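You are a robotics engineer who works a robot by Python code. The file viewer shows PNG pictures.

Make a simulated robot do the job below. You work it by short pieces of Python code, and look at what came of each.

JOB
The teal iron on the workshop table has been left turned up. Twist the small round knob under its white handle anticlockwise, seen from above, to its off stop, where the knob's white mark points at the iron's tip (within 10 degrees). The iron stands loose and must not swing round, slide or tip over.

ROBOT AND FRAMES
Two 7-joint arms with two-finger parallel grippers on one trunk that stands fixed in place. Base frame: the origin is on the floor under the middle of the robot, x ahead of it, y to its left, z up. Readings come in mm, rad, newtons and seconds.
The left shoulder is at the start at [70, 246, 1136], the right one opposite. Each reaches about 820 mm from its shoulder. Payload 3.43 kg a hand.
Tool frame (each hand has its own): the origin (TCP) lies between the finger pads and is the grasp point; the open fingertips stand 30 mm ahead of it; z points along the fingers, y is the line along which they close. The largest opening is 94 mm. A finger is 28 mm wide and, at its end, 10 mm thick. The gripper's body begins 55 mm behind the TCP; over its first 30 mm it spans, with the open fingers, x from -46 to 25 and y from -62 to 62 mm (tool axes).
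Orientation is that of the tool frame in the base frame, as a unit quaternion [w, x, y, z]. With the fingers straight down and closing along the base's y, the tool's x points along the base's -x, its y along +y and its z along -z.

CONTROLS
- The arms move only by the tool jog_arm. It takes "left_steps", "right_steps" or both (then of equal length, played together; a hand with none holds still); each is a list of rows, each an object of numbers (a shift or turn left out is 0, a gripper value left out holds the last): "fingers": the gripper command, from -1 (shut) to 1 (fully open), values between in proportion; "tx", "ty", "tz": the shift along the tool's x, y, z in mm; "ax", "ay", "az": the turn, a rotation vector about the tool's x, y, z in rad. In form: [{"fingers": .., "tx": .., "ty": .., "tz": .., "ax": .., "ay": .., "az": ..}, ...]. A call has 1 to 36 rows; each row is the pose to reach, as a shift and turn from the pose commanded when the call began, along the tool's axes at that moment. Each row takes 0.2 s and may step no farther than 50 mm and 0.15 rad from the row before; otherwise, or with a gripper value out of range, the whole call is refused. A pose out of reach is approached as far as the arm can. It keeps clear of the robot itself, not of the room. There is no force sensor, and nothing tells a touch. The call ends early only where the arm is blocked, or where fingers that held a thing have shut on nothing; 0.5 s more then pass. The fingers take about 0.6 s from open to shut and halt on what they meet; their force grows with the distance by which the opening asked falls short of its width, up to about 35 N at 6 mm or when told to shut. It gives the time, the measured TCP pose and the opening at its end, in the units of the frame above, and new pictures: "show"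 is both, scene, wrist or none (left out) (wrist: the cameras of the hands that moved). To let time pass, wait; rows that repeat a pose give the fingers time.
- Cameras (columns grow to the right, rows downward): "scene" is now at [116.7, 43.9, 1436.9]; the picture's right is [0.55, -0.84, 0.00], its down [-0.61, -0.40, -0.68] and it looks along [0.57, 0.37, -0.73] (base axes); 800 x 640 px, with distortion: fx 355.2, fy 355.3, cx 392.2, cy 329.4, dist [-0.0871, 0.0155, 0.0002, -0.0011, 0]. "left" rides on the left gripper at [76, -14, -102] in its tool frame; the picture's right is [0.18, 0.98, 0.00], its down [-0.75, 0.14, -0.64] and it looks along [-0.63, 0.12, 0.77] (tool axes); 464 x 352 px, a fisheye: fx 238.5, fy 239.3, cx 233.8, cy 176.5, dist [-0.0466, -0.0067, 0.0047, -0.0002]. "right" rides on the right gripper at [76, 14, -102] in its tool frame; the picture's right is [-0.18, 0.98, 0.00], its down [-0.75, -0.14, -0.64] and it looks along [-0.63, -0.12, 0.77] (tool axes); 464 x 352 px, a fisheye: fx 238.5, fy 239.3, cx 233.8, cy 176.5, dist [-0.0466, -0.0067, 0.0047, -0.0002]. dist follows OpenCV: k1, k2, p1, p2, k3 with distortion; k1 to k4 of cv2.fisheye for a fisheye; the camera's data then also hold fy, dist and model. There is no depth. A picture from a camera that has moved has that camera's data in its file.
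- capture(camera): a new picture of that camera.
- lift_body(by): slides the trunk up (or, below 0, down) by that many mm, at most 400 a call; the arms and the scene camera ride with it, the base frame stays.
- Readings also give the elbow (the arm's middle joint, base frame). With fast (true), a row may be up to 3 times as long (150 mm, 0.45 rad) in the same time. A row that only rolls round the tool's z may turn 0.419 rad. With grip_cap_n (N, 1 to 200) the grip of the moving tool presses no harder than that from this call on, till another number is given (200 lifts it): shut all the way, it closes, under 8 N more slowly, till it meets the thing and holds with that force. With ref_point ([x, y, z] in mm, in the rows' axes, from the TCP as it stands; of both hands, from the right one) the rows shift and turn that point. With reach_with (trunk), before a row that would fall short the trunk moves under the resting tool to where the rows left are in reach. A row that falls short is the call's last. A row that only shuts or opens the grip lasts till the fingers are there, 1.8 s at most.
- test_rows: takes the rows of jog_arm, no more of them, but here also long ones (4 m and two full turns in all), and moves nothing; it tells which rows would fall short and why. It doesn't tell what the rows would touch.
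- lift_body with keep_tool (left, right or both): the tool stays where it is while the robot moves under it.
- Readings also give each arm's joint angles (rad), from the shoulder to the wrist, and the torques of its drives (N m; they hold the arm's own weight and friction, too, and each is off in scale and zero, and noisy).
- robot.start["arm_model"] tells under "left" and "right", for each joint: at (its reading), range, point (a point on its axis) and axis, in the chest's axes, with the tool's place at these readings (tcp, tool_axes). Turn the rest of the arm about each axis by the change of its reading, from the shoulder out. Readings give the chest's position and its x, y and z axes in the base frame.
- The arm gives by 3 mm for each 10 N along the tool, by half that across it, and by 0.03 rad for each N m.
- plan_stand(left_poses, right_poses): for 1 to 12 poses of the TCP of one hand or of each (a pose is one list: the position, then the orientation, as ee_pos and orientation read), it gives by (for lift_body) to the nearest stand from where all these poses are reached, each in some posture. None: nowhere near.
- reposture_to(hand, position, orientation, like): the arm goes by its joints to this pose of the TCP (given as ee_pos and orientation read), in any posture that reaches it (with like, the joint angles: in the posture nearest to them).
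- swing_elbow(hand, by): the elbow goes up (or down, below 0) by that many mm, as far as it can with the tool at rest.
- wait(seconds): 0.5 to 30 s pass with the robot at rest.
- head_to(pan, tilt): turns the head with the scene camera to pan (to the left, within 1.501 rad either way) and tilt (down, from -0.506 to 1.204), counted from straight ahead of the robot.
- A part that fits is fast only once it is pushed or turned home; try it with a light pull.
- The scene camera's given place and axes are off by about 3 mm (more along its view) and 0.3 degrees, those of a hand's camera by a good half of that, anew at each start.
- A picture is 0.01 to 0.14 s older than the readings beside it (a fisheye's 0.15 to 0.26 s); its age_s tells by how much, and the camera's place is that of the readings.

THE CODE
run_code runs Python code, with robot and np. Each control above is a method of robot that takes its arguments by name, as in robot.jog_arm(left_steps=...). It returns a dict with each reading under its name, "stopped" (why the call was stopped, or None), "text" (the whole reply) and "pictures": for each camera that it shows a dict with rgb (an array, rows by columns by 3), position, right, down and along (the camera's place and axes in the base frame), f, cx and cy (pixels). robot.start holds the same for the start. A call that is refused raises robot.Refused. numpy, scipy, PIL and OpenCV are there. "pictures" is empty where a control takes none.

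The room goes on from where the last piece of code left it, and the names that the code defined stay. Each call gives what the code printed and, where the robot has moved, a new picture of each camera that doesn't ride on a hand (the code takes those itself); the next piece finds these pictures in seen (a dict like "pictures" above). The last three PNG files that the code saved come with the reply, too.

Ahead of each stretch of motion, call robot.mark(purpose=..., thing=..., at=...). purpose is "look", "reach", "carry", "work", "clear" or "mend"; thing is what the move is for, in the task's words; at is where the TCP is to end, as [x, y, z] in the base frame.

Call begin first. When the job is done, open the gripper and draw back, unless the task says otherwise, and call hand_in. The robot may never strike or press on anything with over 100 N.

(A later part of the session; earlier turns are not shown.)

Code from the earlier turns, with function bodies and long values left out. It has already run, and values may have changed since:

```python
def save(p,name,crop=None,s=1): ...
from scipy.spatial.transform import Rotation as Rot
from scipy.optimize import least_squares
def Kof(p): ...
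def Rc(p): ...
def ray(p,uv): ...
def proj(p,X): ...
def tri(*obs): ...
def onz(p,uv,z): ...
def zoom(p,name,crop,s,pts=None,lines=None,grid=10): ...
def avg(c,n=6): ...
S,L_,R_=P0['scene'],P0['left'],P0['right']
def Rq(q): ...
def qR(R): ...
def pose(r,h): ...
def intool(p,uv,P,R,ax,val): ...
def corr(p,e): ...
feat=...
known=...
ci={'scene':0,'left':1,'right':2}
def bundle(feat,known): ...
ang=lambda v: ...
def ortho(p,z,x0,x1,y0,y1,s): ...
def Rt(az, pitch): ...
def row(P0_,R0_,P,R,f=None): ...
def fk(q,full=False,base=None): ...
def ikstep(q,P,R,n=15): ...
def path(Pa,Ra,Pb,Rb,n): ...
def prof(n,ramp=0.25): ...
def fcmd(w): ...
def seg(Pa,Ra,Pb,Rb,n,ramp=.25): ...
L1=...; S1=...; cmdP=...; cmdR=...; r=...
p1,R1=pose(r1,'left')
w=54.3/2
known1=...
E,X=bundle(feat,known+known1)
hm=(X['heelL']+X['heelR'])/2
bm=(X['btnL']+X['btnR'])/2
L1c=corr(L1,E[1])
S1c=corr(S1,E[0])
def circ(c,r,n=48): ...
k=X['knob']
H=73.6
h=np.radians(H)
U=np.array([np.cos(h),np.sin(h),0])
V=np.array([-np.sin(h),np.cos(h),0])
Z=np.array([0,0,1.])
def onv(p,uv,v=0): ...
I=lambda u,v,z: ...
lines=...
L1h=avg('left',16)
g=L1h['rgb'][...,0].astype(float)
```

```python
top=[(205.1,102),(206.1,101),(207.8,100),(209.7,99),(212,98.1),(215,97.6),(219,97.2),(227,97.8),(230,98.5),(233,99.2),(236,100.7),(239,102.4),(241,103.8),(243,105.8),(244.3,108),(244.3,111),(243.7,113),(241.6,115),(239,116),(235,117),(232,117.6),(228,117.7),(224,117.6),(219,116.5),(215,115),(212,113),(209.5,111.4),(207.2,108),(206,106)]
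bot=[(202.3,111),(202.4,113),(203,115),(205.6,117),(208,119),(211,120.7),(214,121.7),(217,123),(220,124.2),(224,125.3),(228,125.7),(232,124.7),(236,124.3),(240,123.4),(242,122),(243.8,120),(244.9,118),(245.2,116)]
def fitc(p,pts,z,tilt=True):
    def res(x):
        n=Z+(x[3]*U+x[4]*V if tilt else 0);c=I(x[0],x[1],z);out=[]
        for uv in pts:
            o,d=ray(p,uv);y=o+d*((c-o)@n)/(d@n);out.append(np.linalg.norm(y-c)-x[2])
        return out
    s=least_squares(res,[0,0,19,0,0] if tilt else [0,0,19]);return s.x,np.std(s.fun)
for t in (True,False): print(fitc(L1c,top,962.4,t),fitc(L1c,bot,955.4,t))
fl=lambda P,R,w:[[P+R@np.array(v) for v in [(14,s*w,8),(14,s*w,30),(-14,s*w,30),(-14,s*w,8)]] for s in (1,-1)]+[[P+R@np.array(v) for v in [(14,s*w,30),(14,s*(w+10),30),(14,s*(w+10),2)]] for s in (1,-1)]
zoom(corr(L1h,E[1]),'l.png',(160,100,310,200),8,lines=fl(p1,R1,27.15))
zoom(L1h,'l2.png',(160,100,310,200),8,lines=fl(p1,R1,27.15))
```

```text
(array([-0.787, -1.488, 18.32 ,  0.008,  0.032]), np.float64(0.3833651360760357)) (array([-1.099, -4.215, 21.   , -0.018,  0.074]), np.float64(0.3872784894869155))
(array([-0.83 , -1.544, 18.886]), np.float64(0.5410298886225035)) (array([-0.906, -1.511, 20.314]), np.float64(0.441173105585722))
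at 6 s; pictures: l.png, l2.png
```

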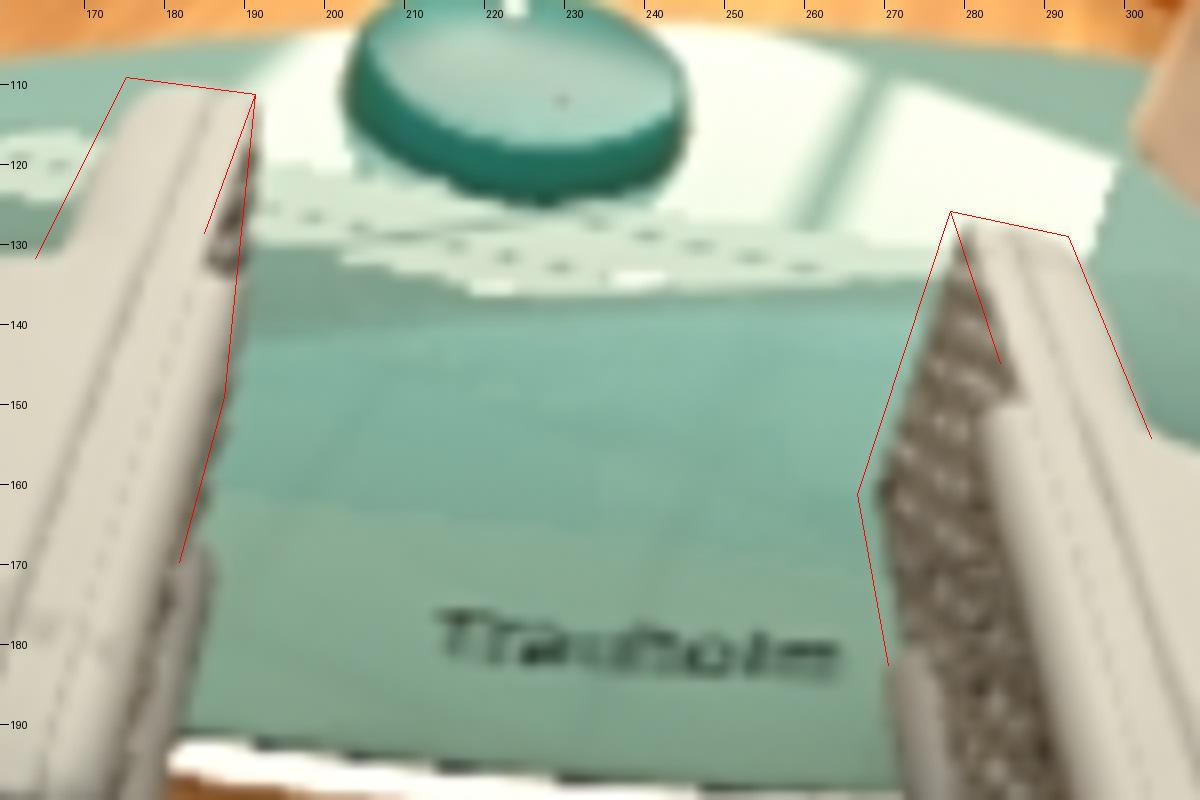

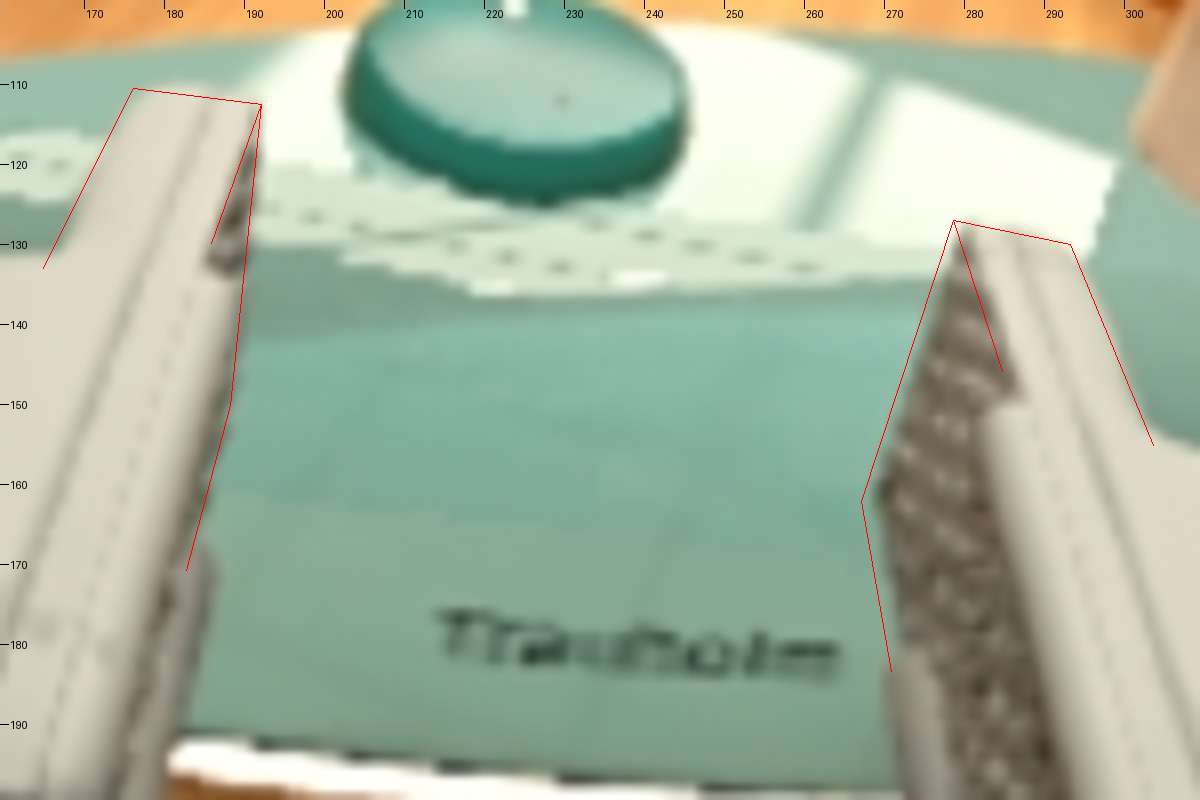

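```python
kuv=proj(L1c,I(-0.8,-1.5,962.4))[0];print(kuv)
feat['knob']=[(S,(345.2,251.3)),(R_,(433.3,152.6)),(L1,tuple(kuv)),(S1,(344.9,251.1))]
Kc=np.array([638.3,510.0,971.4]);PIT=2
def kp(az,back,Kc_=None): R=Rt(az,PIT);return ((Kc if Kc_ is None else Kc_)-R[:,2]*back,R)
def go(pp,f=None,**kw):
    global cmdP,cmdR,r
    fs=f if isinstance(f,list) else [f]*len(pp)
    rows=[row(cmdP,cmdR,P,R,ff) for (P,R),ff in zip(pp,fs)]
    r=robot.jog_arm(left_steps=rows,**kw);cmdP,cmdR=pp[-1]
    P,R=pose(r,'left')
    print('stopped',r['stopped'],'pos',P,'err',P-cmdP,'rot err',Rot.from_matrix(cmdR.T@R).as_rotvec(),'w',r['left_gripper_width'],'\n',r['left_joint angles'],r['left_joint torques'],r['chest position'])
pp=seg(cmdP,cmdR,*kp(139,56),7,.4)
t=robot.test_rows(left_steps=[row(cmdP,cmdR,*p) for p in pp+[kp(a,22) for a in np.linspace(139,187,13)]])['text'];print(t)
if 'short' not in t:
    robot.mark(purpose='reach',thing="the iron's knob",at=pp[-1][0].tolist())
    go(pp,fcmd(50))
    r2=r;p2,R2=pose(r,'left')
    L2=avg('left',10);L2['cam']='left';S2=avg('scene');S2['cam']='scene'
    zoom(corr(L2,E[1]),'l.png',(165,70,305,180),8,lines=[circ([638.3,510,962],18.5)])
    zoom(S2,'s.png',(280,205,405,320),8)
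```

```text
[225.035 106.67 ]
every row is in reach
stopped None pos [596.6 546.6 972.8] err [ 0.538 -0.117 -0.554] rot err [-0.001 -0.003 -0.005] w 50.1 
 [1.868, 0.939, 0.035, 0.85, 1.813, -1.714, 1.456] [12.6, -4.05, 2.26, -6.55, 0.86, -0.27, -0.02] [0.4, -0.6, 1135.6]
at 7 s; pictures: scene, l.png, s.png
```

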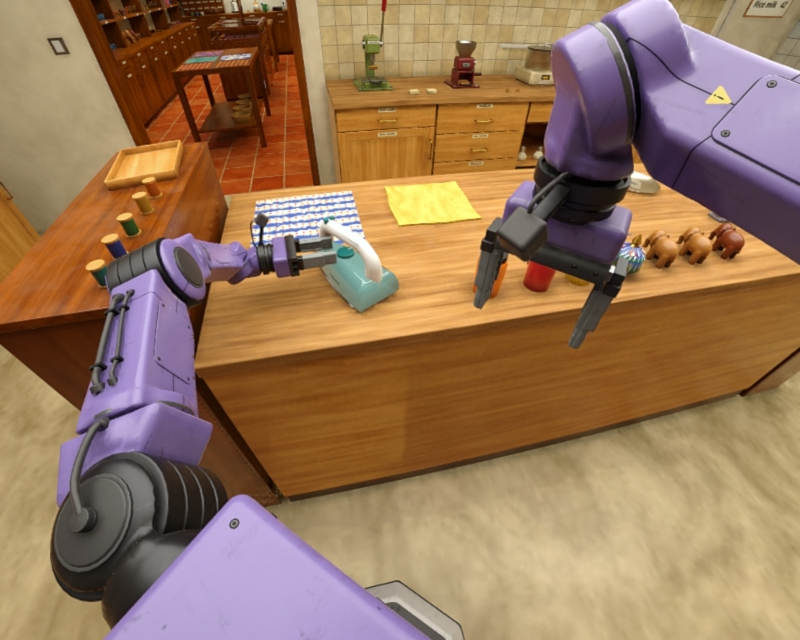

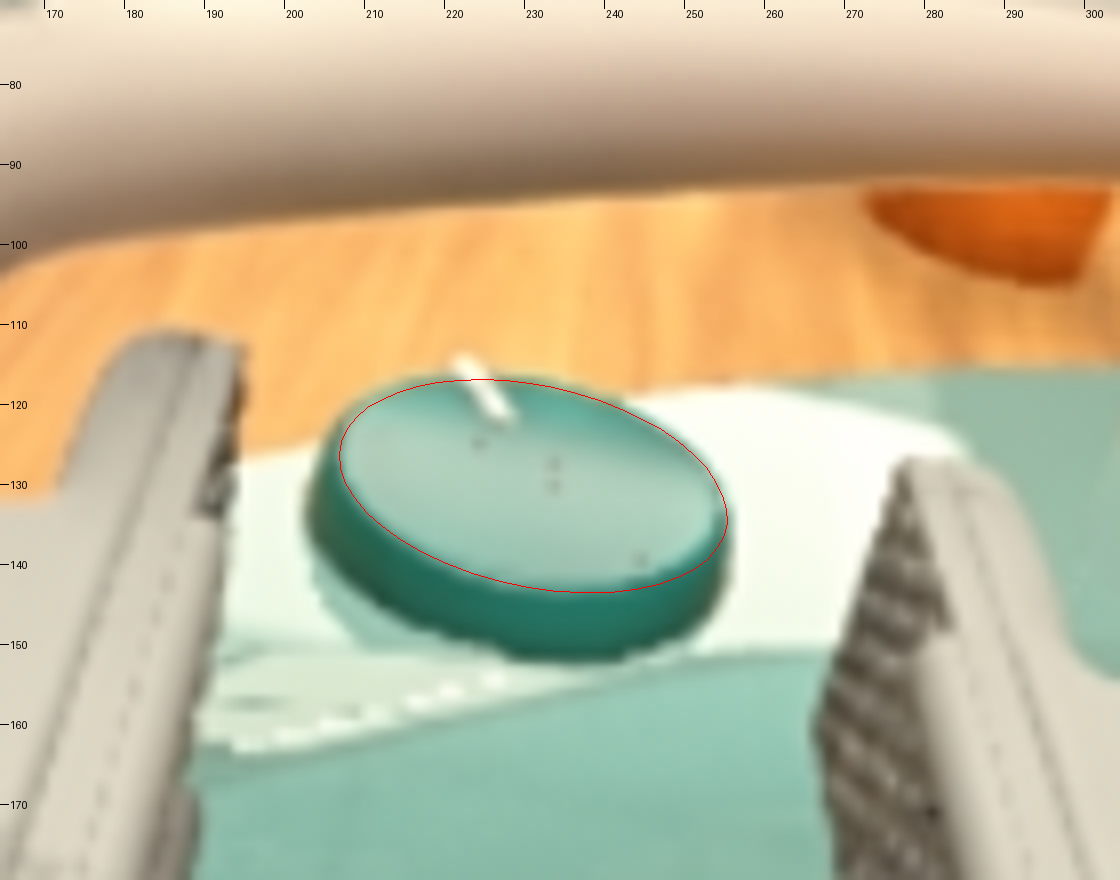

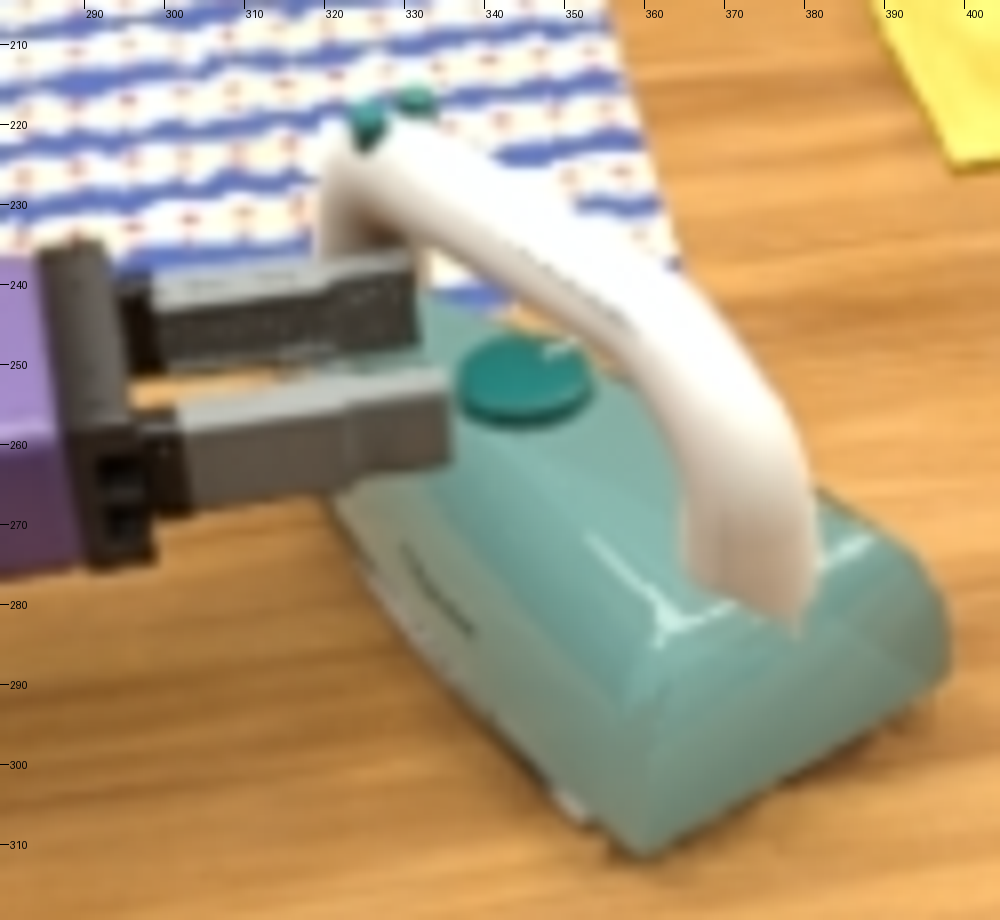

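```python
top2=[(206.3,126),(207.5,121.7),(211,119),(215,117.3),(220,116.3),(230,116.5),(237,118),(243,120),(249,124),(252.5,128),(254.3,133),(253,137),(249,140.3),(244,142.3),(238,143.1),(231,142.8),(224,141.3),(217,138.3),(211,134),(207.7,130)]
x,sd=fitc(corr(L2,E[1]),top2,962,False);print(x,sd)
feat['knob']=feat['knob'][:4]+[(L2,tuple(proj(corr(L2,E[1]),I(x[0],x[1],962))[0]))]
feat['mark']=feat['mark'][:2]+[(L2,(225,118))]
w=25.05
known2=[(L2,p2+R2@np.array(v),uv) for v,uv in [((14,w,29.5),(276.7,126.5)),((-14,w,29.5),(265.7,160.5)),((14,-w,29.5),(195.3,112.3))]]
known2+=[(S2,p2+R2@np.array(v),uv) for v,uv in [((14,-w,29.5),(331.3,237.7)),((-14,-w,29.5),(332,248)),((14,w,29.5),(335.3,250)),((-14,w+10,29.5),(336.3,262.5))]]
E,X=bundle(feat,known+known1+known2+known2[:3]*2)
for p,Xi,uv in known2: print(proj(corr(p,E[ci[p['cam']]]),Xi)[0]-uv)
print('knob in tool',R2.T@(X['knob']-p2),'mark',ang(X['mark']-X['knob']))
L2c=corr(L2,E[1])
def fbox(P,R,w):
    out=[]
    for s in (1,-1):
        for xx in (14,-14):
            out.append([P+R@np.array(v) for v in [(xx,s*w,-20),(xx,s*w,30),(xx,s*(w+10),30),(xx,s*(w+10),2),(xx,s*(w+14),0),(xx,s*(w+14),-20)]])
    return out
zoom(L2c,'l.png',(70,20,370,220),4,lines=fbox(*kp(139,22),25),grid=20)
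```

```text
[-0.021 -1.675 18.739] 0.35342774107121333
cost 24.29403143371646
[[-0.    -0.006 -0.     0.516 -2.022  1.632]
 [ 0.004 -0.001  0.002  0.504 -0.301  1.068]
 [ 0.    -0.003 -0.     1.979 -1.209  1.75 ]]
heelL [551.3 407.1 892.4] [1.6 1.  2. ]
heelR [657.  374.  896.4] [8.6 6.4 9.7]
knob [638.7 509.7 962.4] [0.8 0.6 0.6]
btnL [ 645.6  564.3 1025.3] [1.4 0.6 0.7]
btnR [ 661.9  559.6 1025.1] [1.4 0.6 0.7]
hrear [615.  400.4 931.4] [6.5 5.8 7.5]
logo0 [579.9 487.2 914.4] [0.9 0.7 1.1]
logo1 [600.9 529.6 914.5] [1.2 0.6 1.2]
tcorner [252.3 602.4 875.1] [0.9 2.2 3.7]
sole [556.5 431.7 888.1] [1.7 1.1 2.1]
mark [651.3 505.8 964.2] [1.1 0.9 0.8]
[-0.018 -0.937]
[-0.428  0.393]
[ 1.152 -0.306]
[-0.232  0.465]
[0.018 0.483]
[-0.683  0.087]
[-0.028  0.616]
knob in tool [-8.273  0.083 56.306] mark -17.446959181120228
at 7 s; pictures: l.png
```

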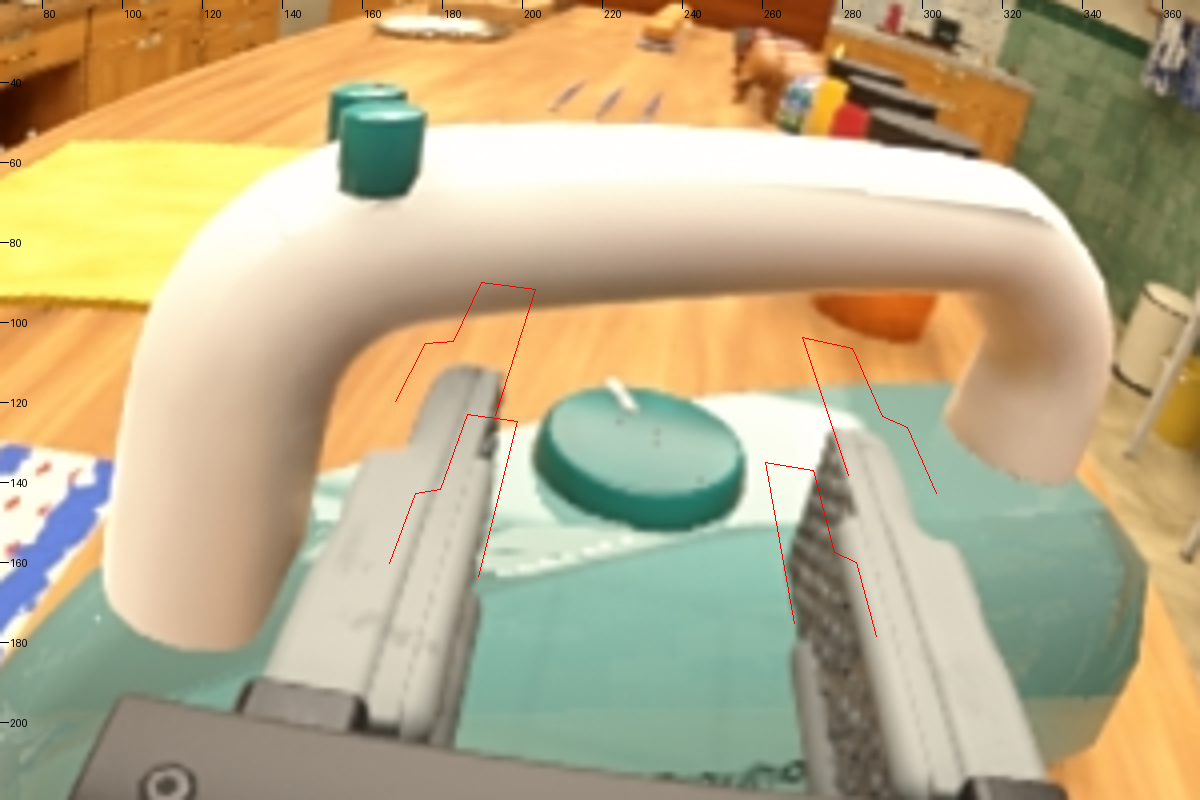

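```python
Kc=np.array([638.5,509.8,971.6])
pp=seg(cmdP,cmdR,*kp(139,22),6,.4)
robot.mark(purpose='reach',thing="the iron's knob",at=pp[-1][0].tolist())
go(pp)
kn=X['knob'].copy()
def look():
    global Ln,Sn,pn,Rn
    pn,Rn=pose(r,'left')
    Ln=corr(avg('left',8),E[1]);Sn=corr(avg('scene'),E[0])
    pts=[X[n] for n in ('heelL','heelR','btnL','btnR','logo0','logo1','hrear')]
    zoom(Ln,'l.png',(160,85,305,200),8,lines=[circ(kn,18.5)])
    zoom(Sn,'s.png',(280,205,405,320),8,pts=pts)
    print('knob in tool',Rn.T@(kn-pn))
look()
```

```text
stopped None pos [621.2 522.3 972. ] err [-0.707 -1.925 -0.368] rot err [-0.001 -0.005 -0.003] w 50.1 
 [1.841, 0.883, 0.065, 0.848, 1.824, -1.649, 1.422] [13.5, -3.56, 1.89, -6.65, 0.82, -0.31, 0.01] [0.3, -0.5, 1135.6]
knob in tool [-8.708 -2.042 21.81 ]
at 9 s; pictures: scene, l.png, s.png
```

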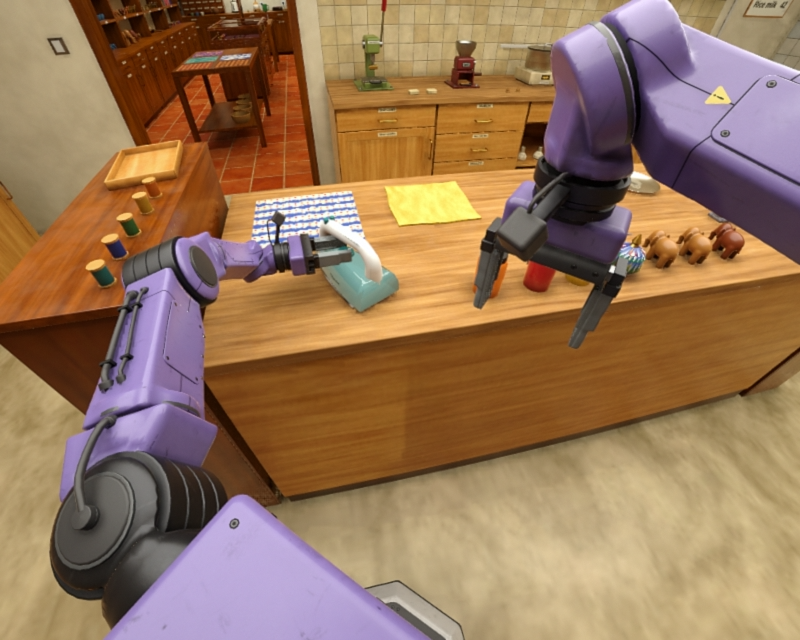

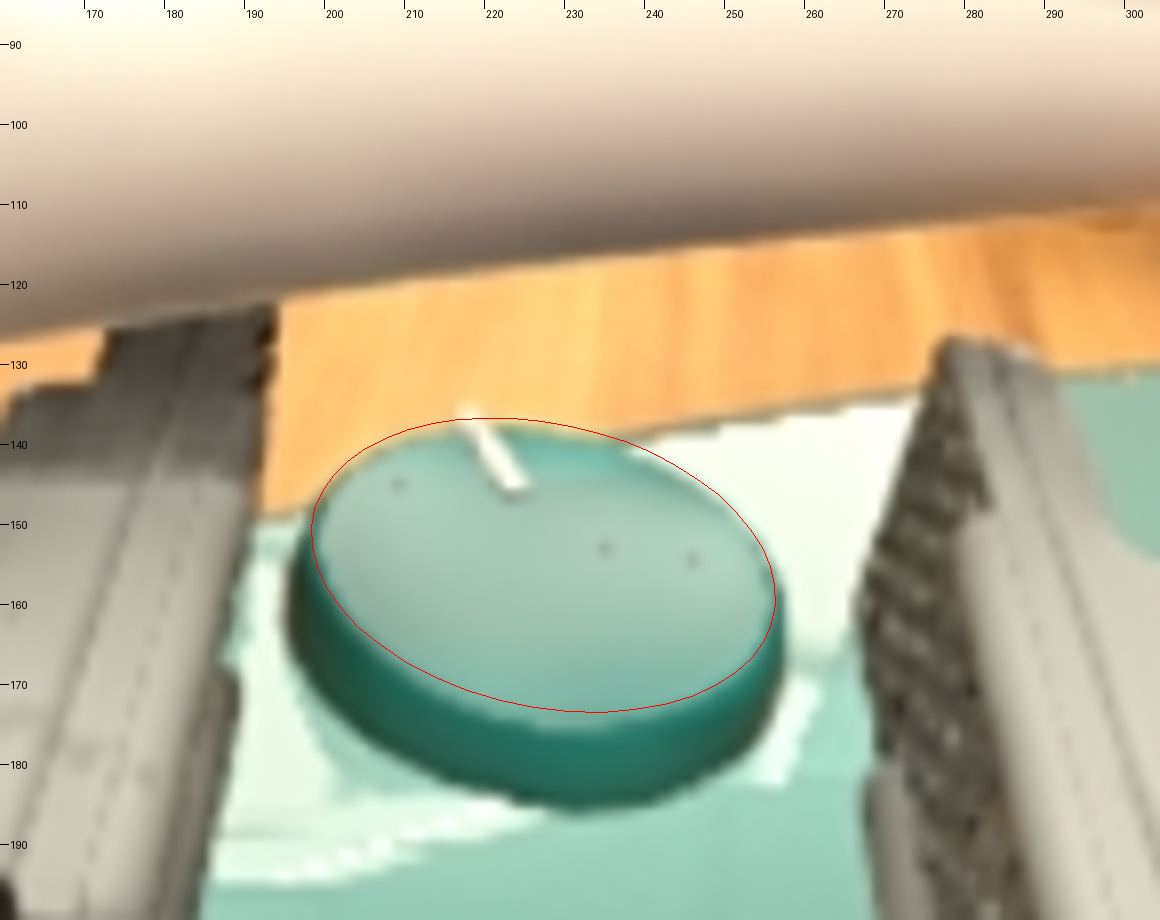

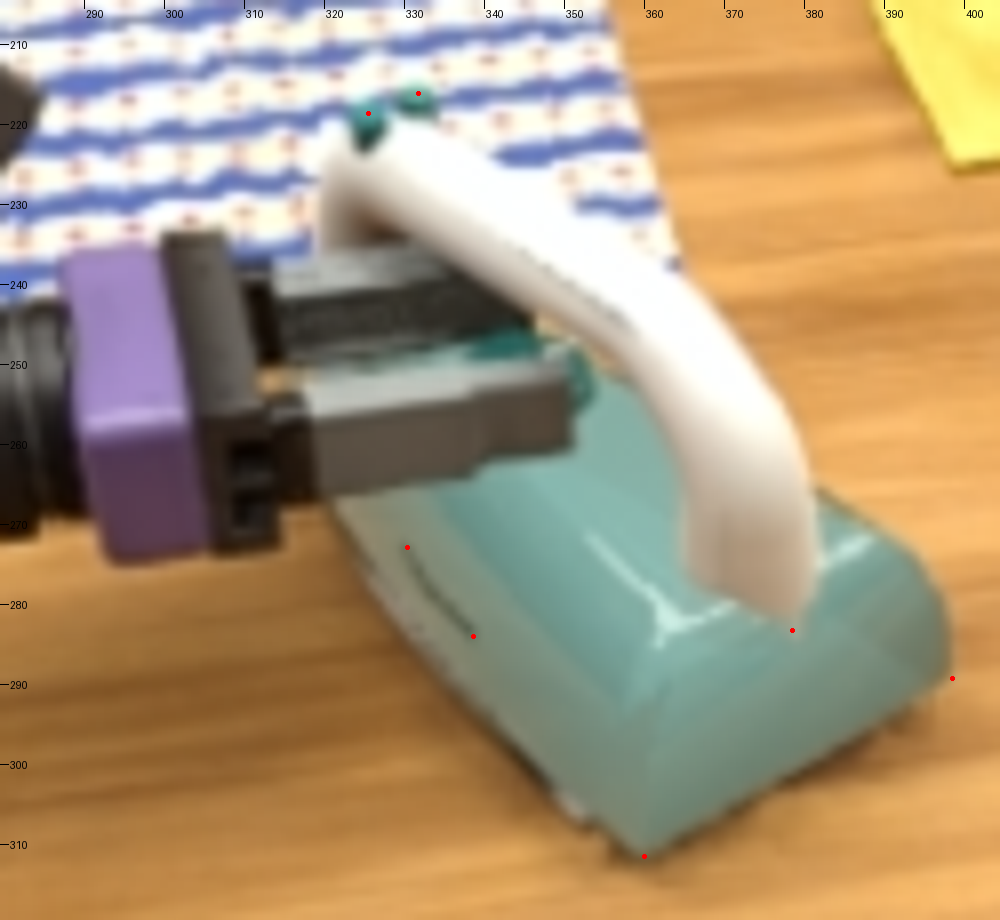

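```python
Pg=cmdP-cmdR[:,1]*1.6
robot.mark(purpose='reach',thing="the iron's knob",at=Pg.tolist())
go([(Pg,cmdR),(Pg,cmdR)],[None,-1],grip_cap_n=7.5)
look()
```

```text
stopped None pos [624.  523.8 971.8] err [ 1.044 -1.632 -0.568] rot err [-0.004 -0.003 -0.002] w 41.0 
 [1.822, 0.88, 0.077, 0.824, 1.826, -1.658, 1.436] [14.14, -2.03, 1.89, -6.21, 0.61, -0.07, -0.07] [0.1, -0.7, 1135.6]
knob in tool [-8.588  0.869 20.668]
at 10 s; pictures: scene, l.png, s.png
```

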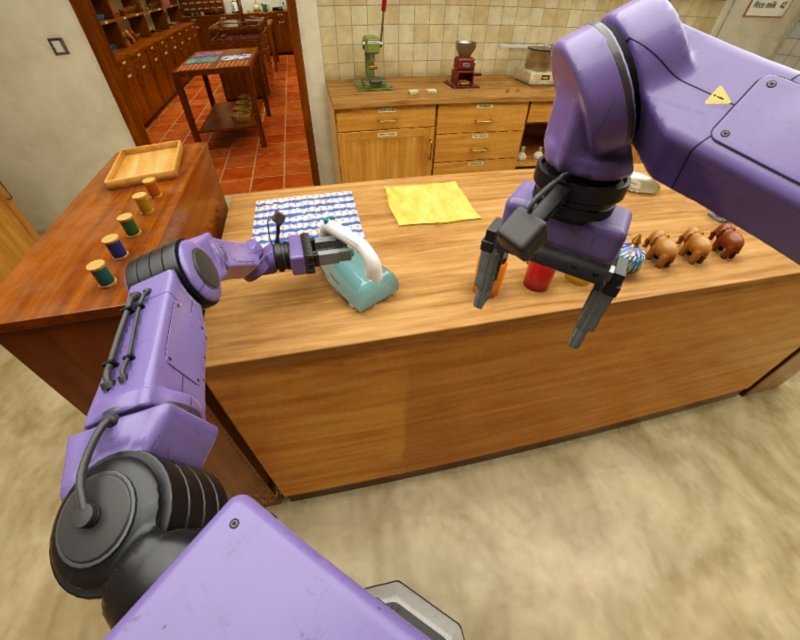

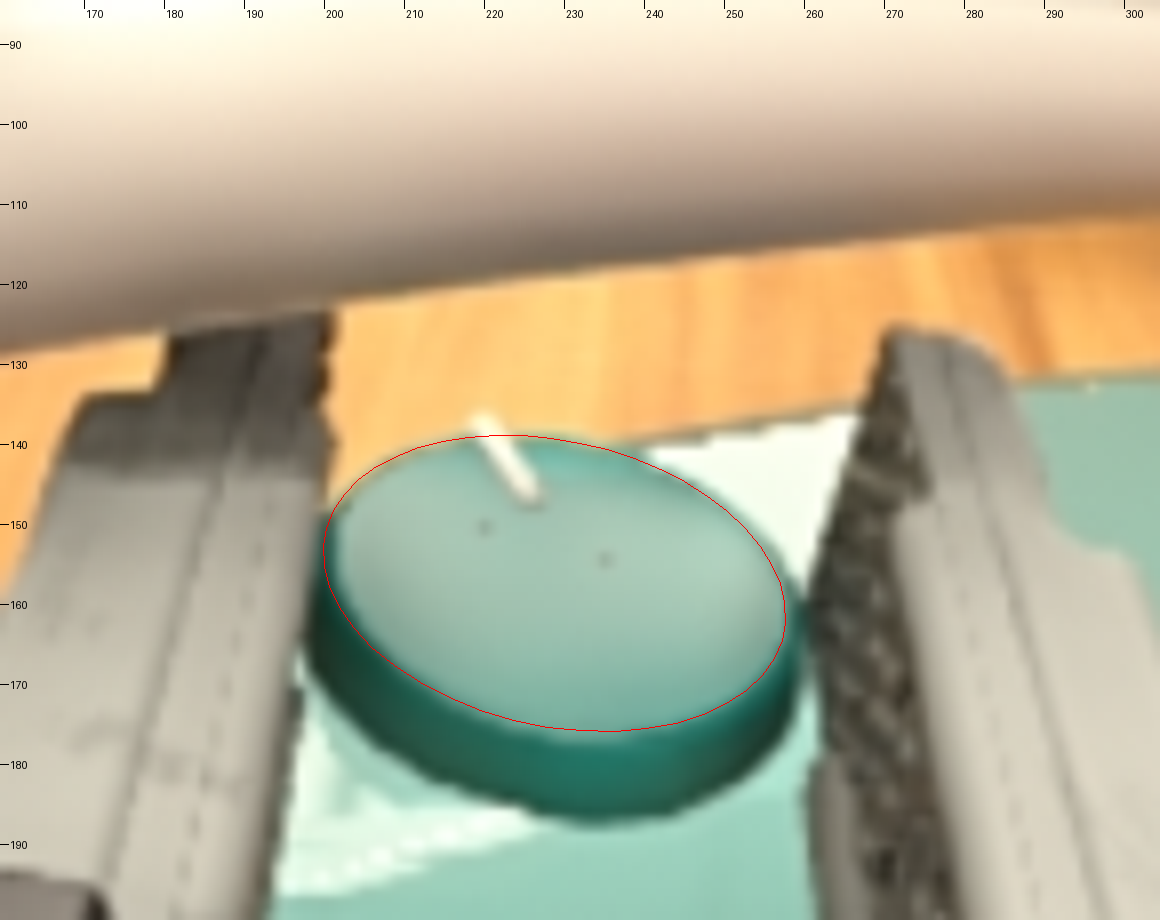

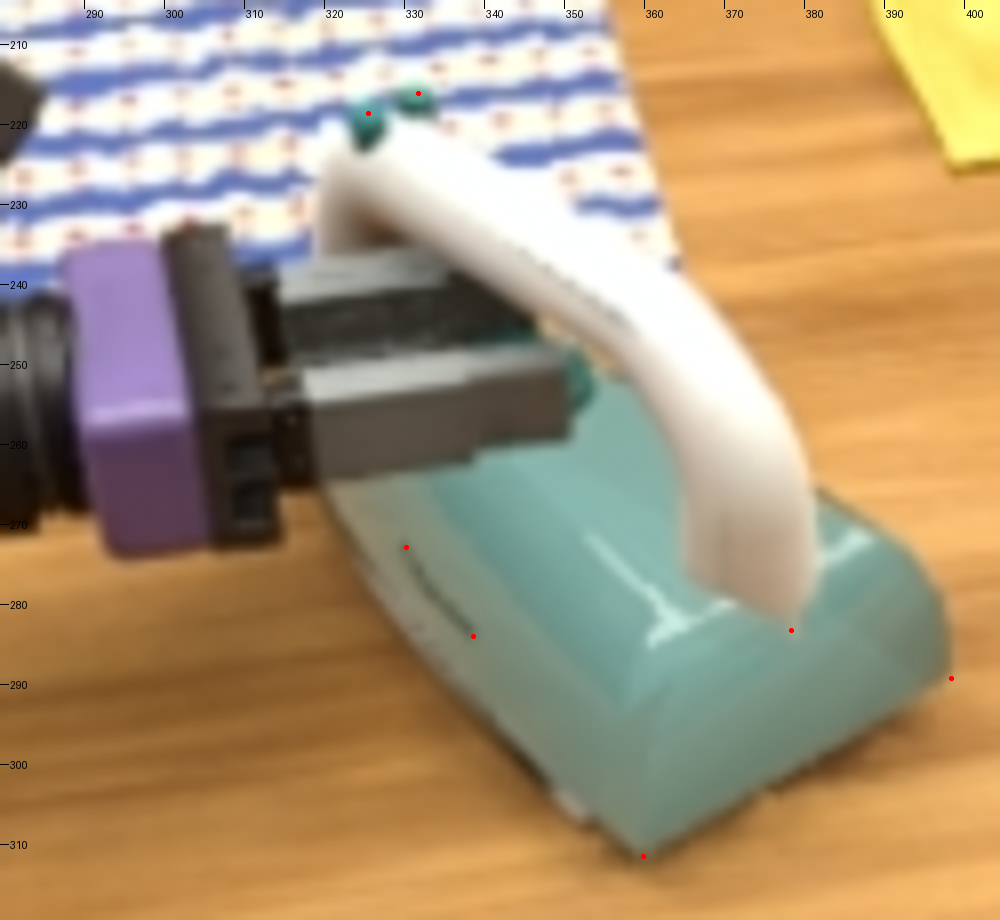

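```python
B=20.7
K0=cmdP+cmdR[:,2]*B; Kc=np.array([638.5,510.4,971.6]);print(K0)
pp=[kp(139+11*s,B,K0+(Kc-K0)*s) for s in prof(5,.3)]
robot.mark(purpose='work',thing="the iron's knob",at=kp(185,B)[0].tolist())
go(pp)
look()
def markdir(p,uvs,z=964.5):
    a=[onz(p,uv,z) for uv in uvs];return ang(a[1]-a[0]),ang(a[1]-kn),a
print(markdir(corr(L2,E[1]),[(227.5,121.5),(222,114.3)]))
```

```text
[638.569 511.86  971.645]
stopped None pos [621.  521.1 972.3] err [ 0.416  0.356 -0.022] rot err [ 0.003 -0.001  0.002] w 40.7 
 [2.061, 0.88, -0.093, 1.147, 1.913, -1.424, 1.134] [12.92, -5.17, 2.1, -5.32, 0.29, -0.5, -0.05] [0.2, -0.6, 1135.6]
knob in tool [-9.114  1.07  21.346]
(np.float64(-16.322064701968), np.float64(-14.606626760350077), [array([645.52 , 508.313, 964.5  ]), array([656.489, 505.101, 964.5  ])])
at 11 s; pictures: scene, l.png, s.png
```

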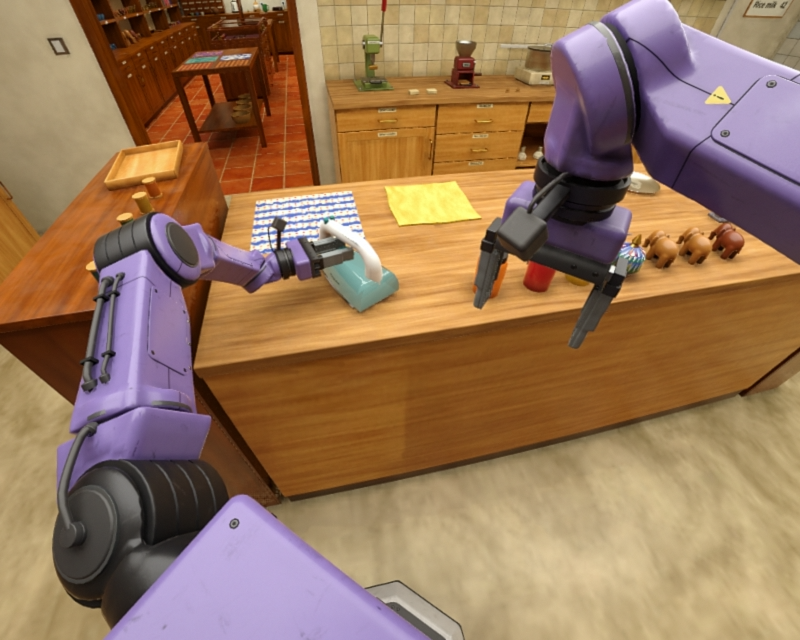

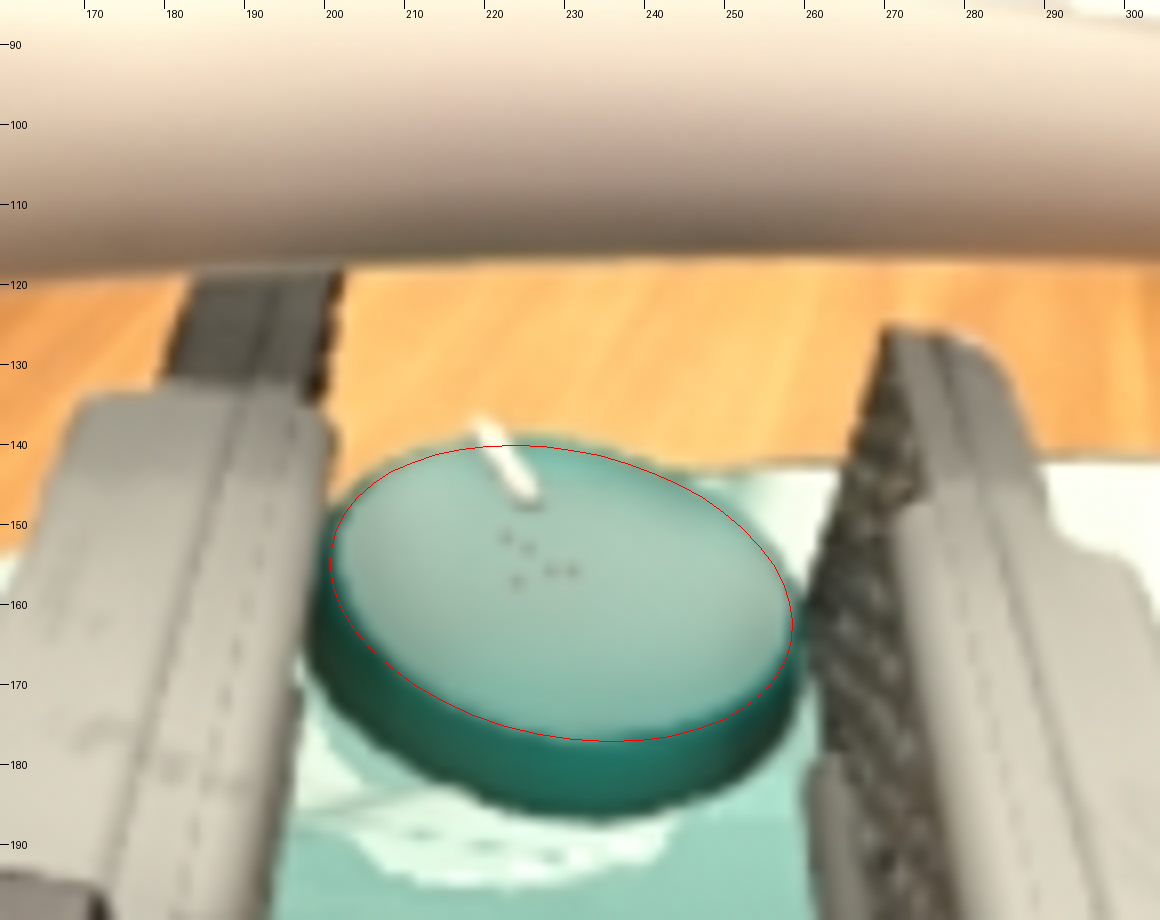

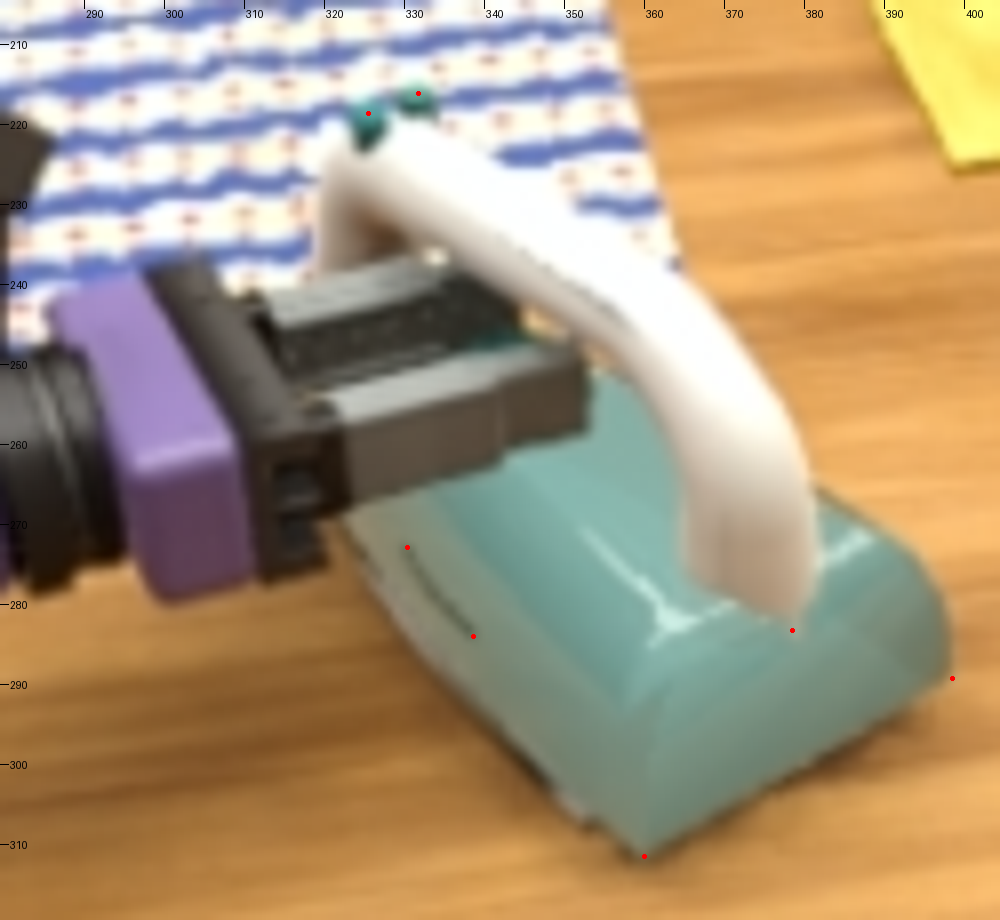

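```python
K0=Kc.copy();Kc=np.array([638.4,510.1,971.6])
pp=[kp(150+37*s,B,K0+(Kc-K0)*s) for s in prof(13,.2)]
t=robot.test_rows(left_steps=[row(cmdP,cmdR,*p) for p in pp+[kp(189,B)]])['text'];print(t)
if 'short' not in t:
    robot.mark(purpose='work',thing="the iron's knob",at=pp[-1][0].tolist())
    go(pp);look()
```

```text
every row is in reach
stopped None pos [617.7 507.6 972. ] err [-0.167  0.021 -0.322] rot err [ 0.004 -0.     0.004] w 40.7 
 [2.342, 0.899, -0.087, 1.693, 2.716, -1.079, 0.145] [11.43, -6.49, 3.86, -3.27, -0.24, -0.62, -0.08] [-1.0, 0.4, 1137.2]
knob in tool [-8.822  0.552 21.425]
at 14 s; pictures: scene, l.png, s.png
```

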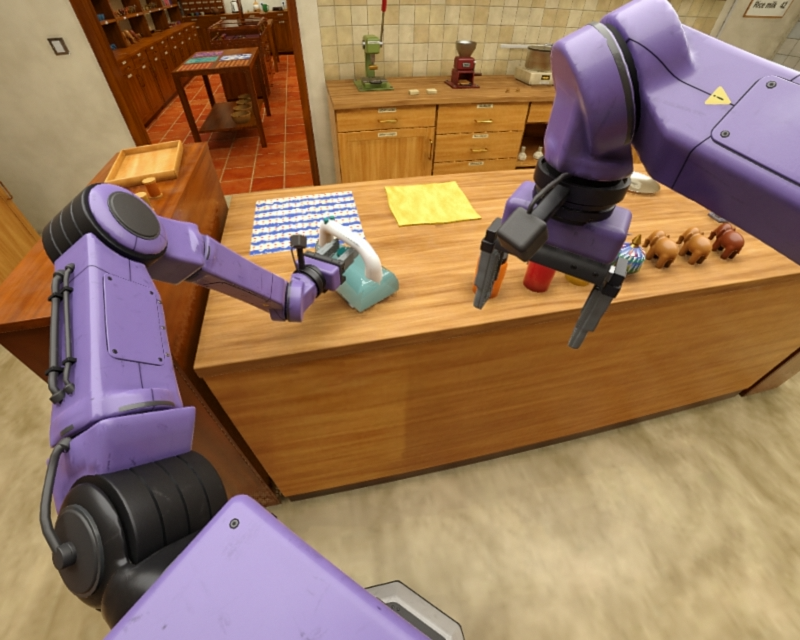

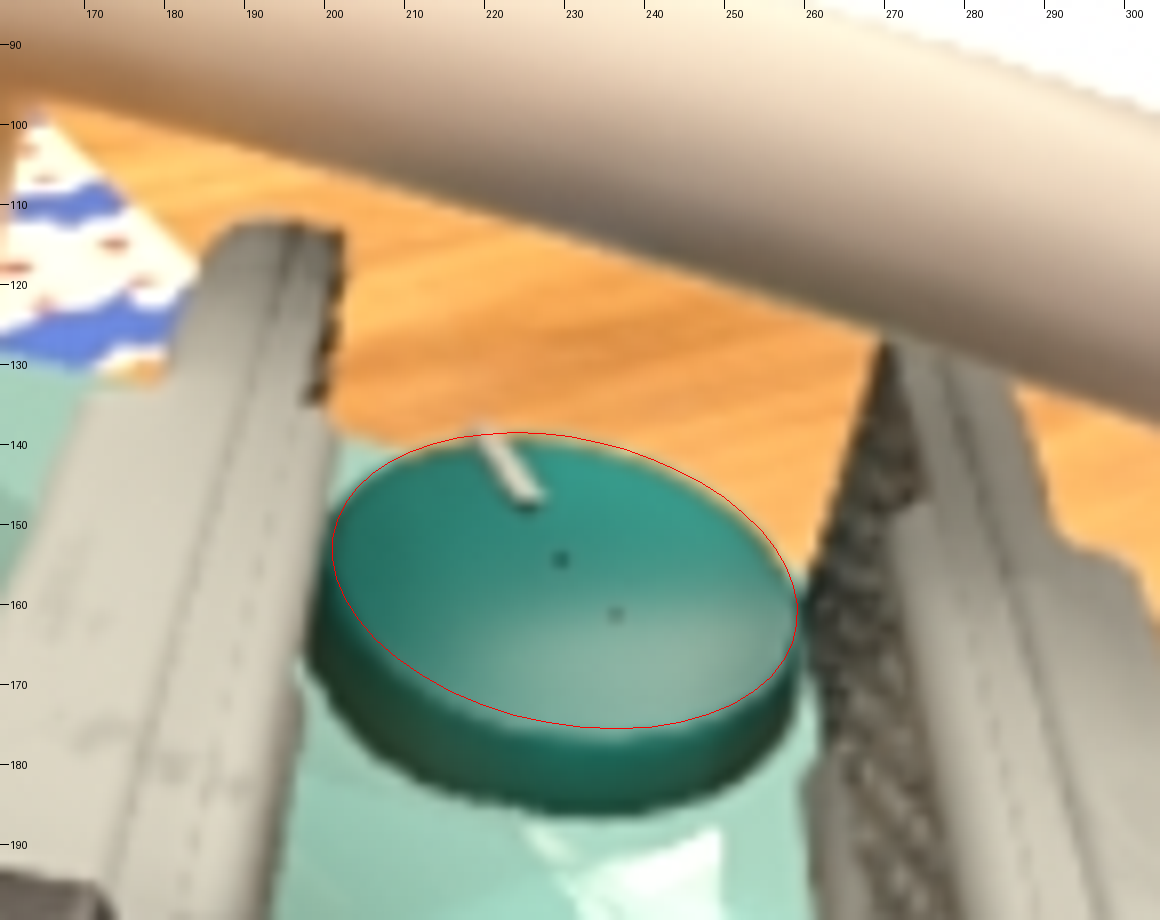

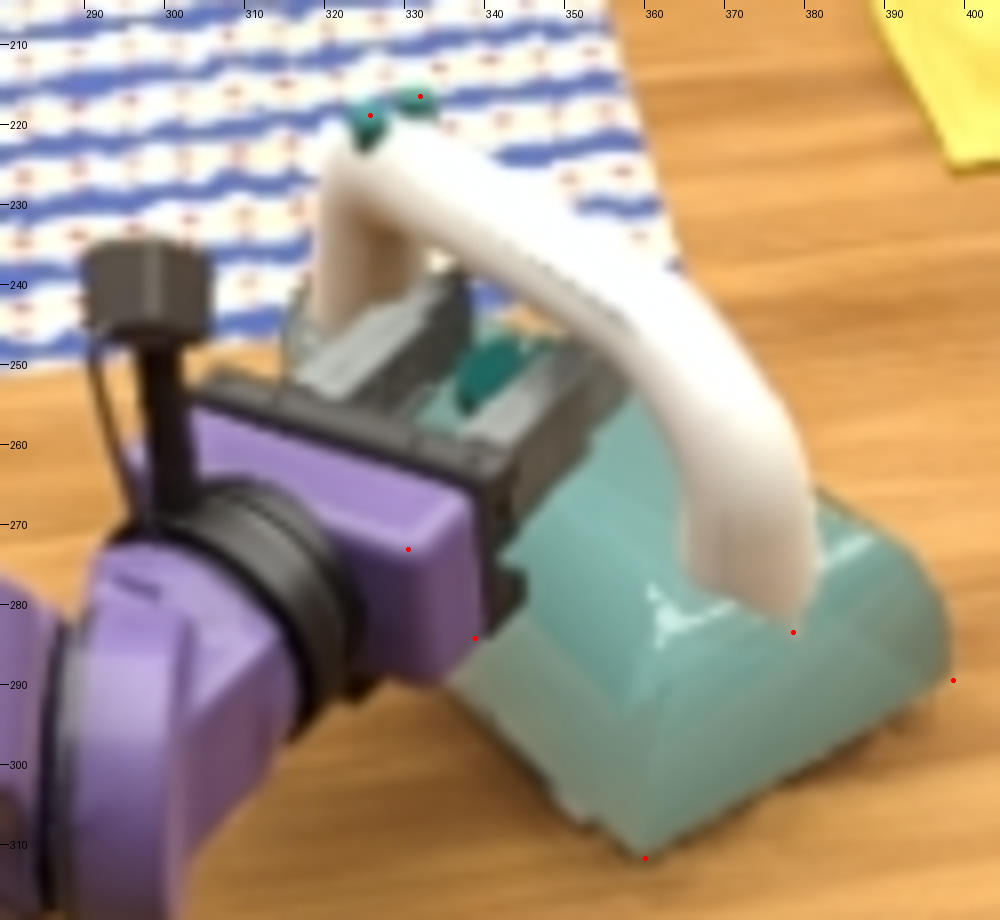

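```python
print(markdir(Ln,[(225.6,146.3),(219.4,137)]))
pp=[(cmdP,cmdR)]+[kp(187-45*s,B) for s in prof(11,.25)]
robot.mark(purpose='reach',thing="the iron's knob",at=pp[-1][0].tolist())
go(pp,fcmd(50));look()
```

```text
(np.float64(32.162299922398006), np.float64(34.53423238989917), [array([644.222, 514.078, 964.5  ]), array([653.336, 519.809, 964.5  ])])
stopped None pos [622.6 522.6 971. ] err [ 0.502 -0.236 -1.322] rot err [-0.003 -0.001 -0.   ] w 50.0 
 [1.89, 0.92, 0.096, 0.923, 1.751, -1.548, 1.339] [13.27, -4.34, 2.5, -5.77, 0.63, -0.21, -0.07] [-0.9, 0.3, 1137.2]
knob in tool [-7.83   0.167 20.9  ]
at 17 s; pictures: scene, l.png, s.png
```

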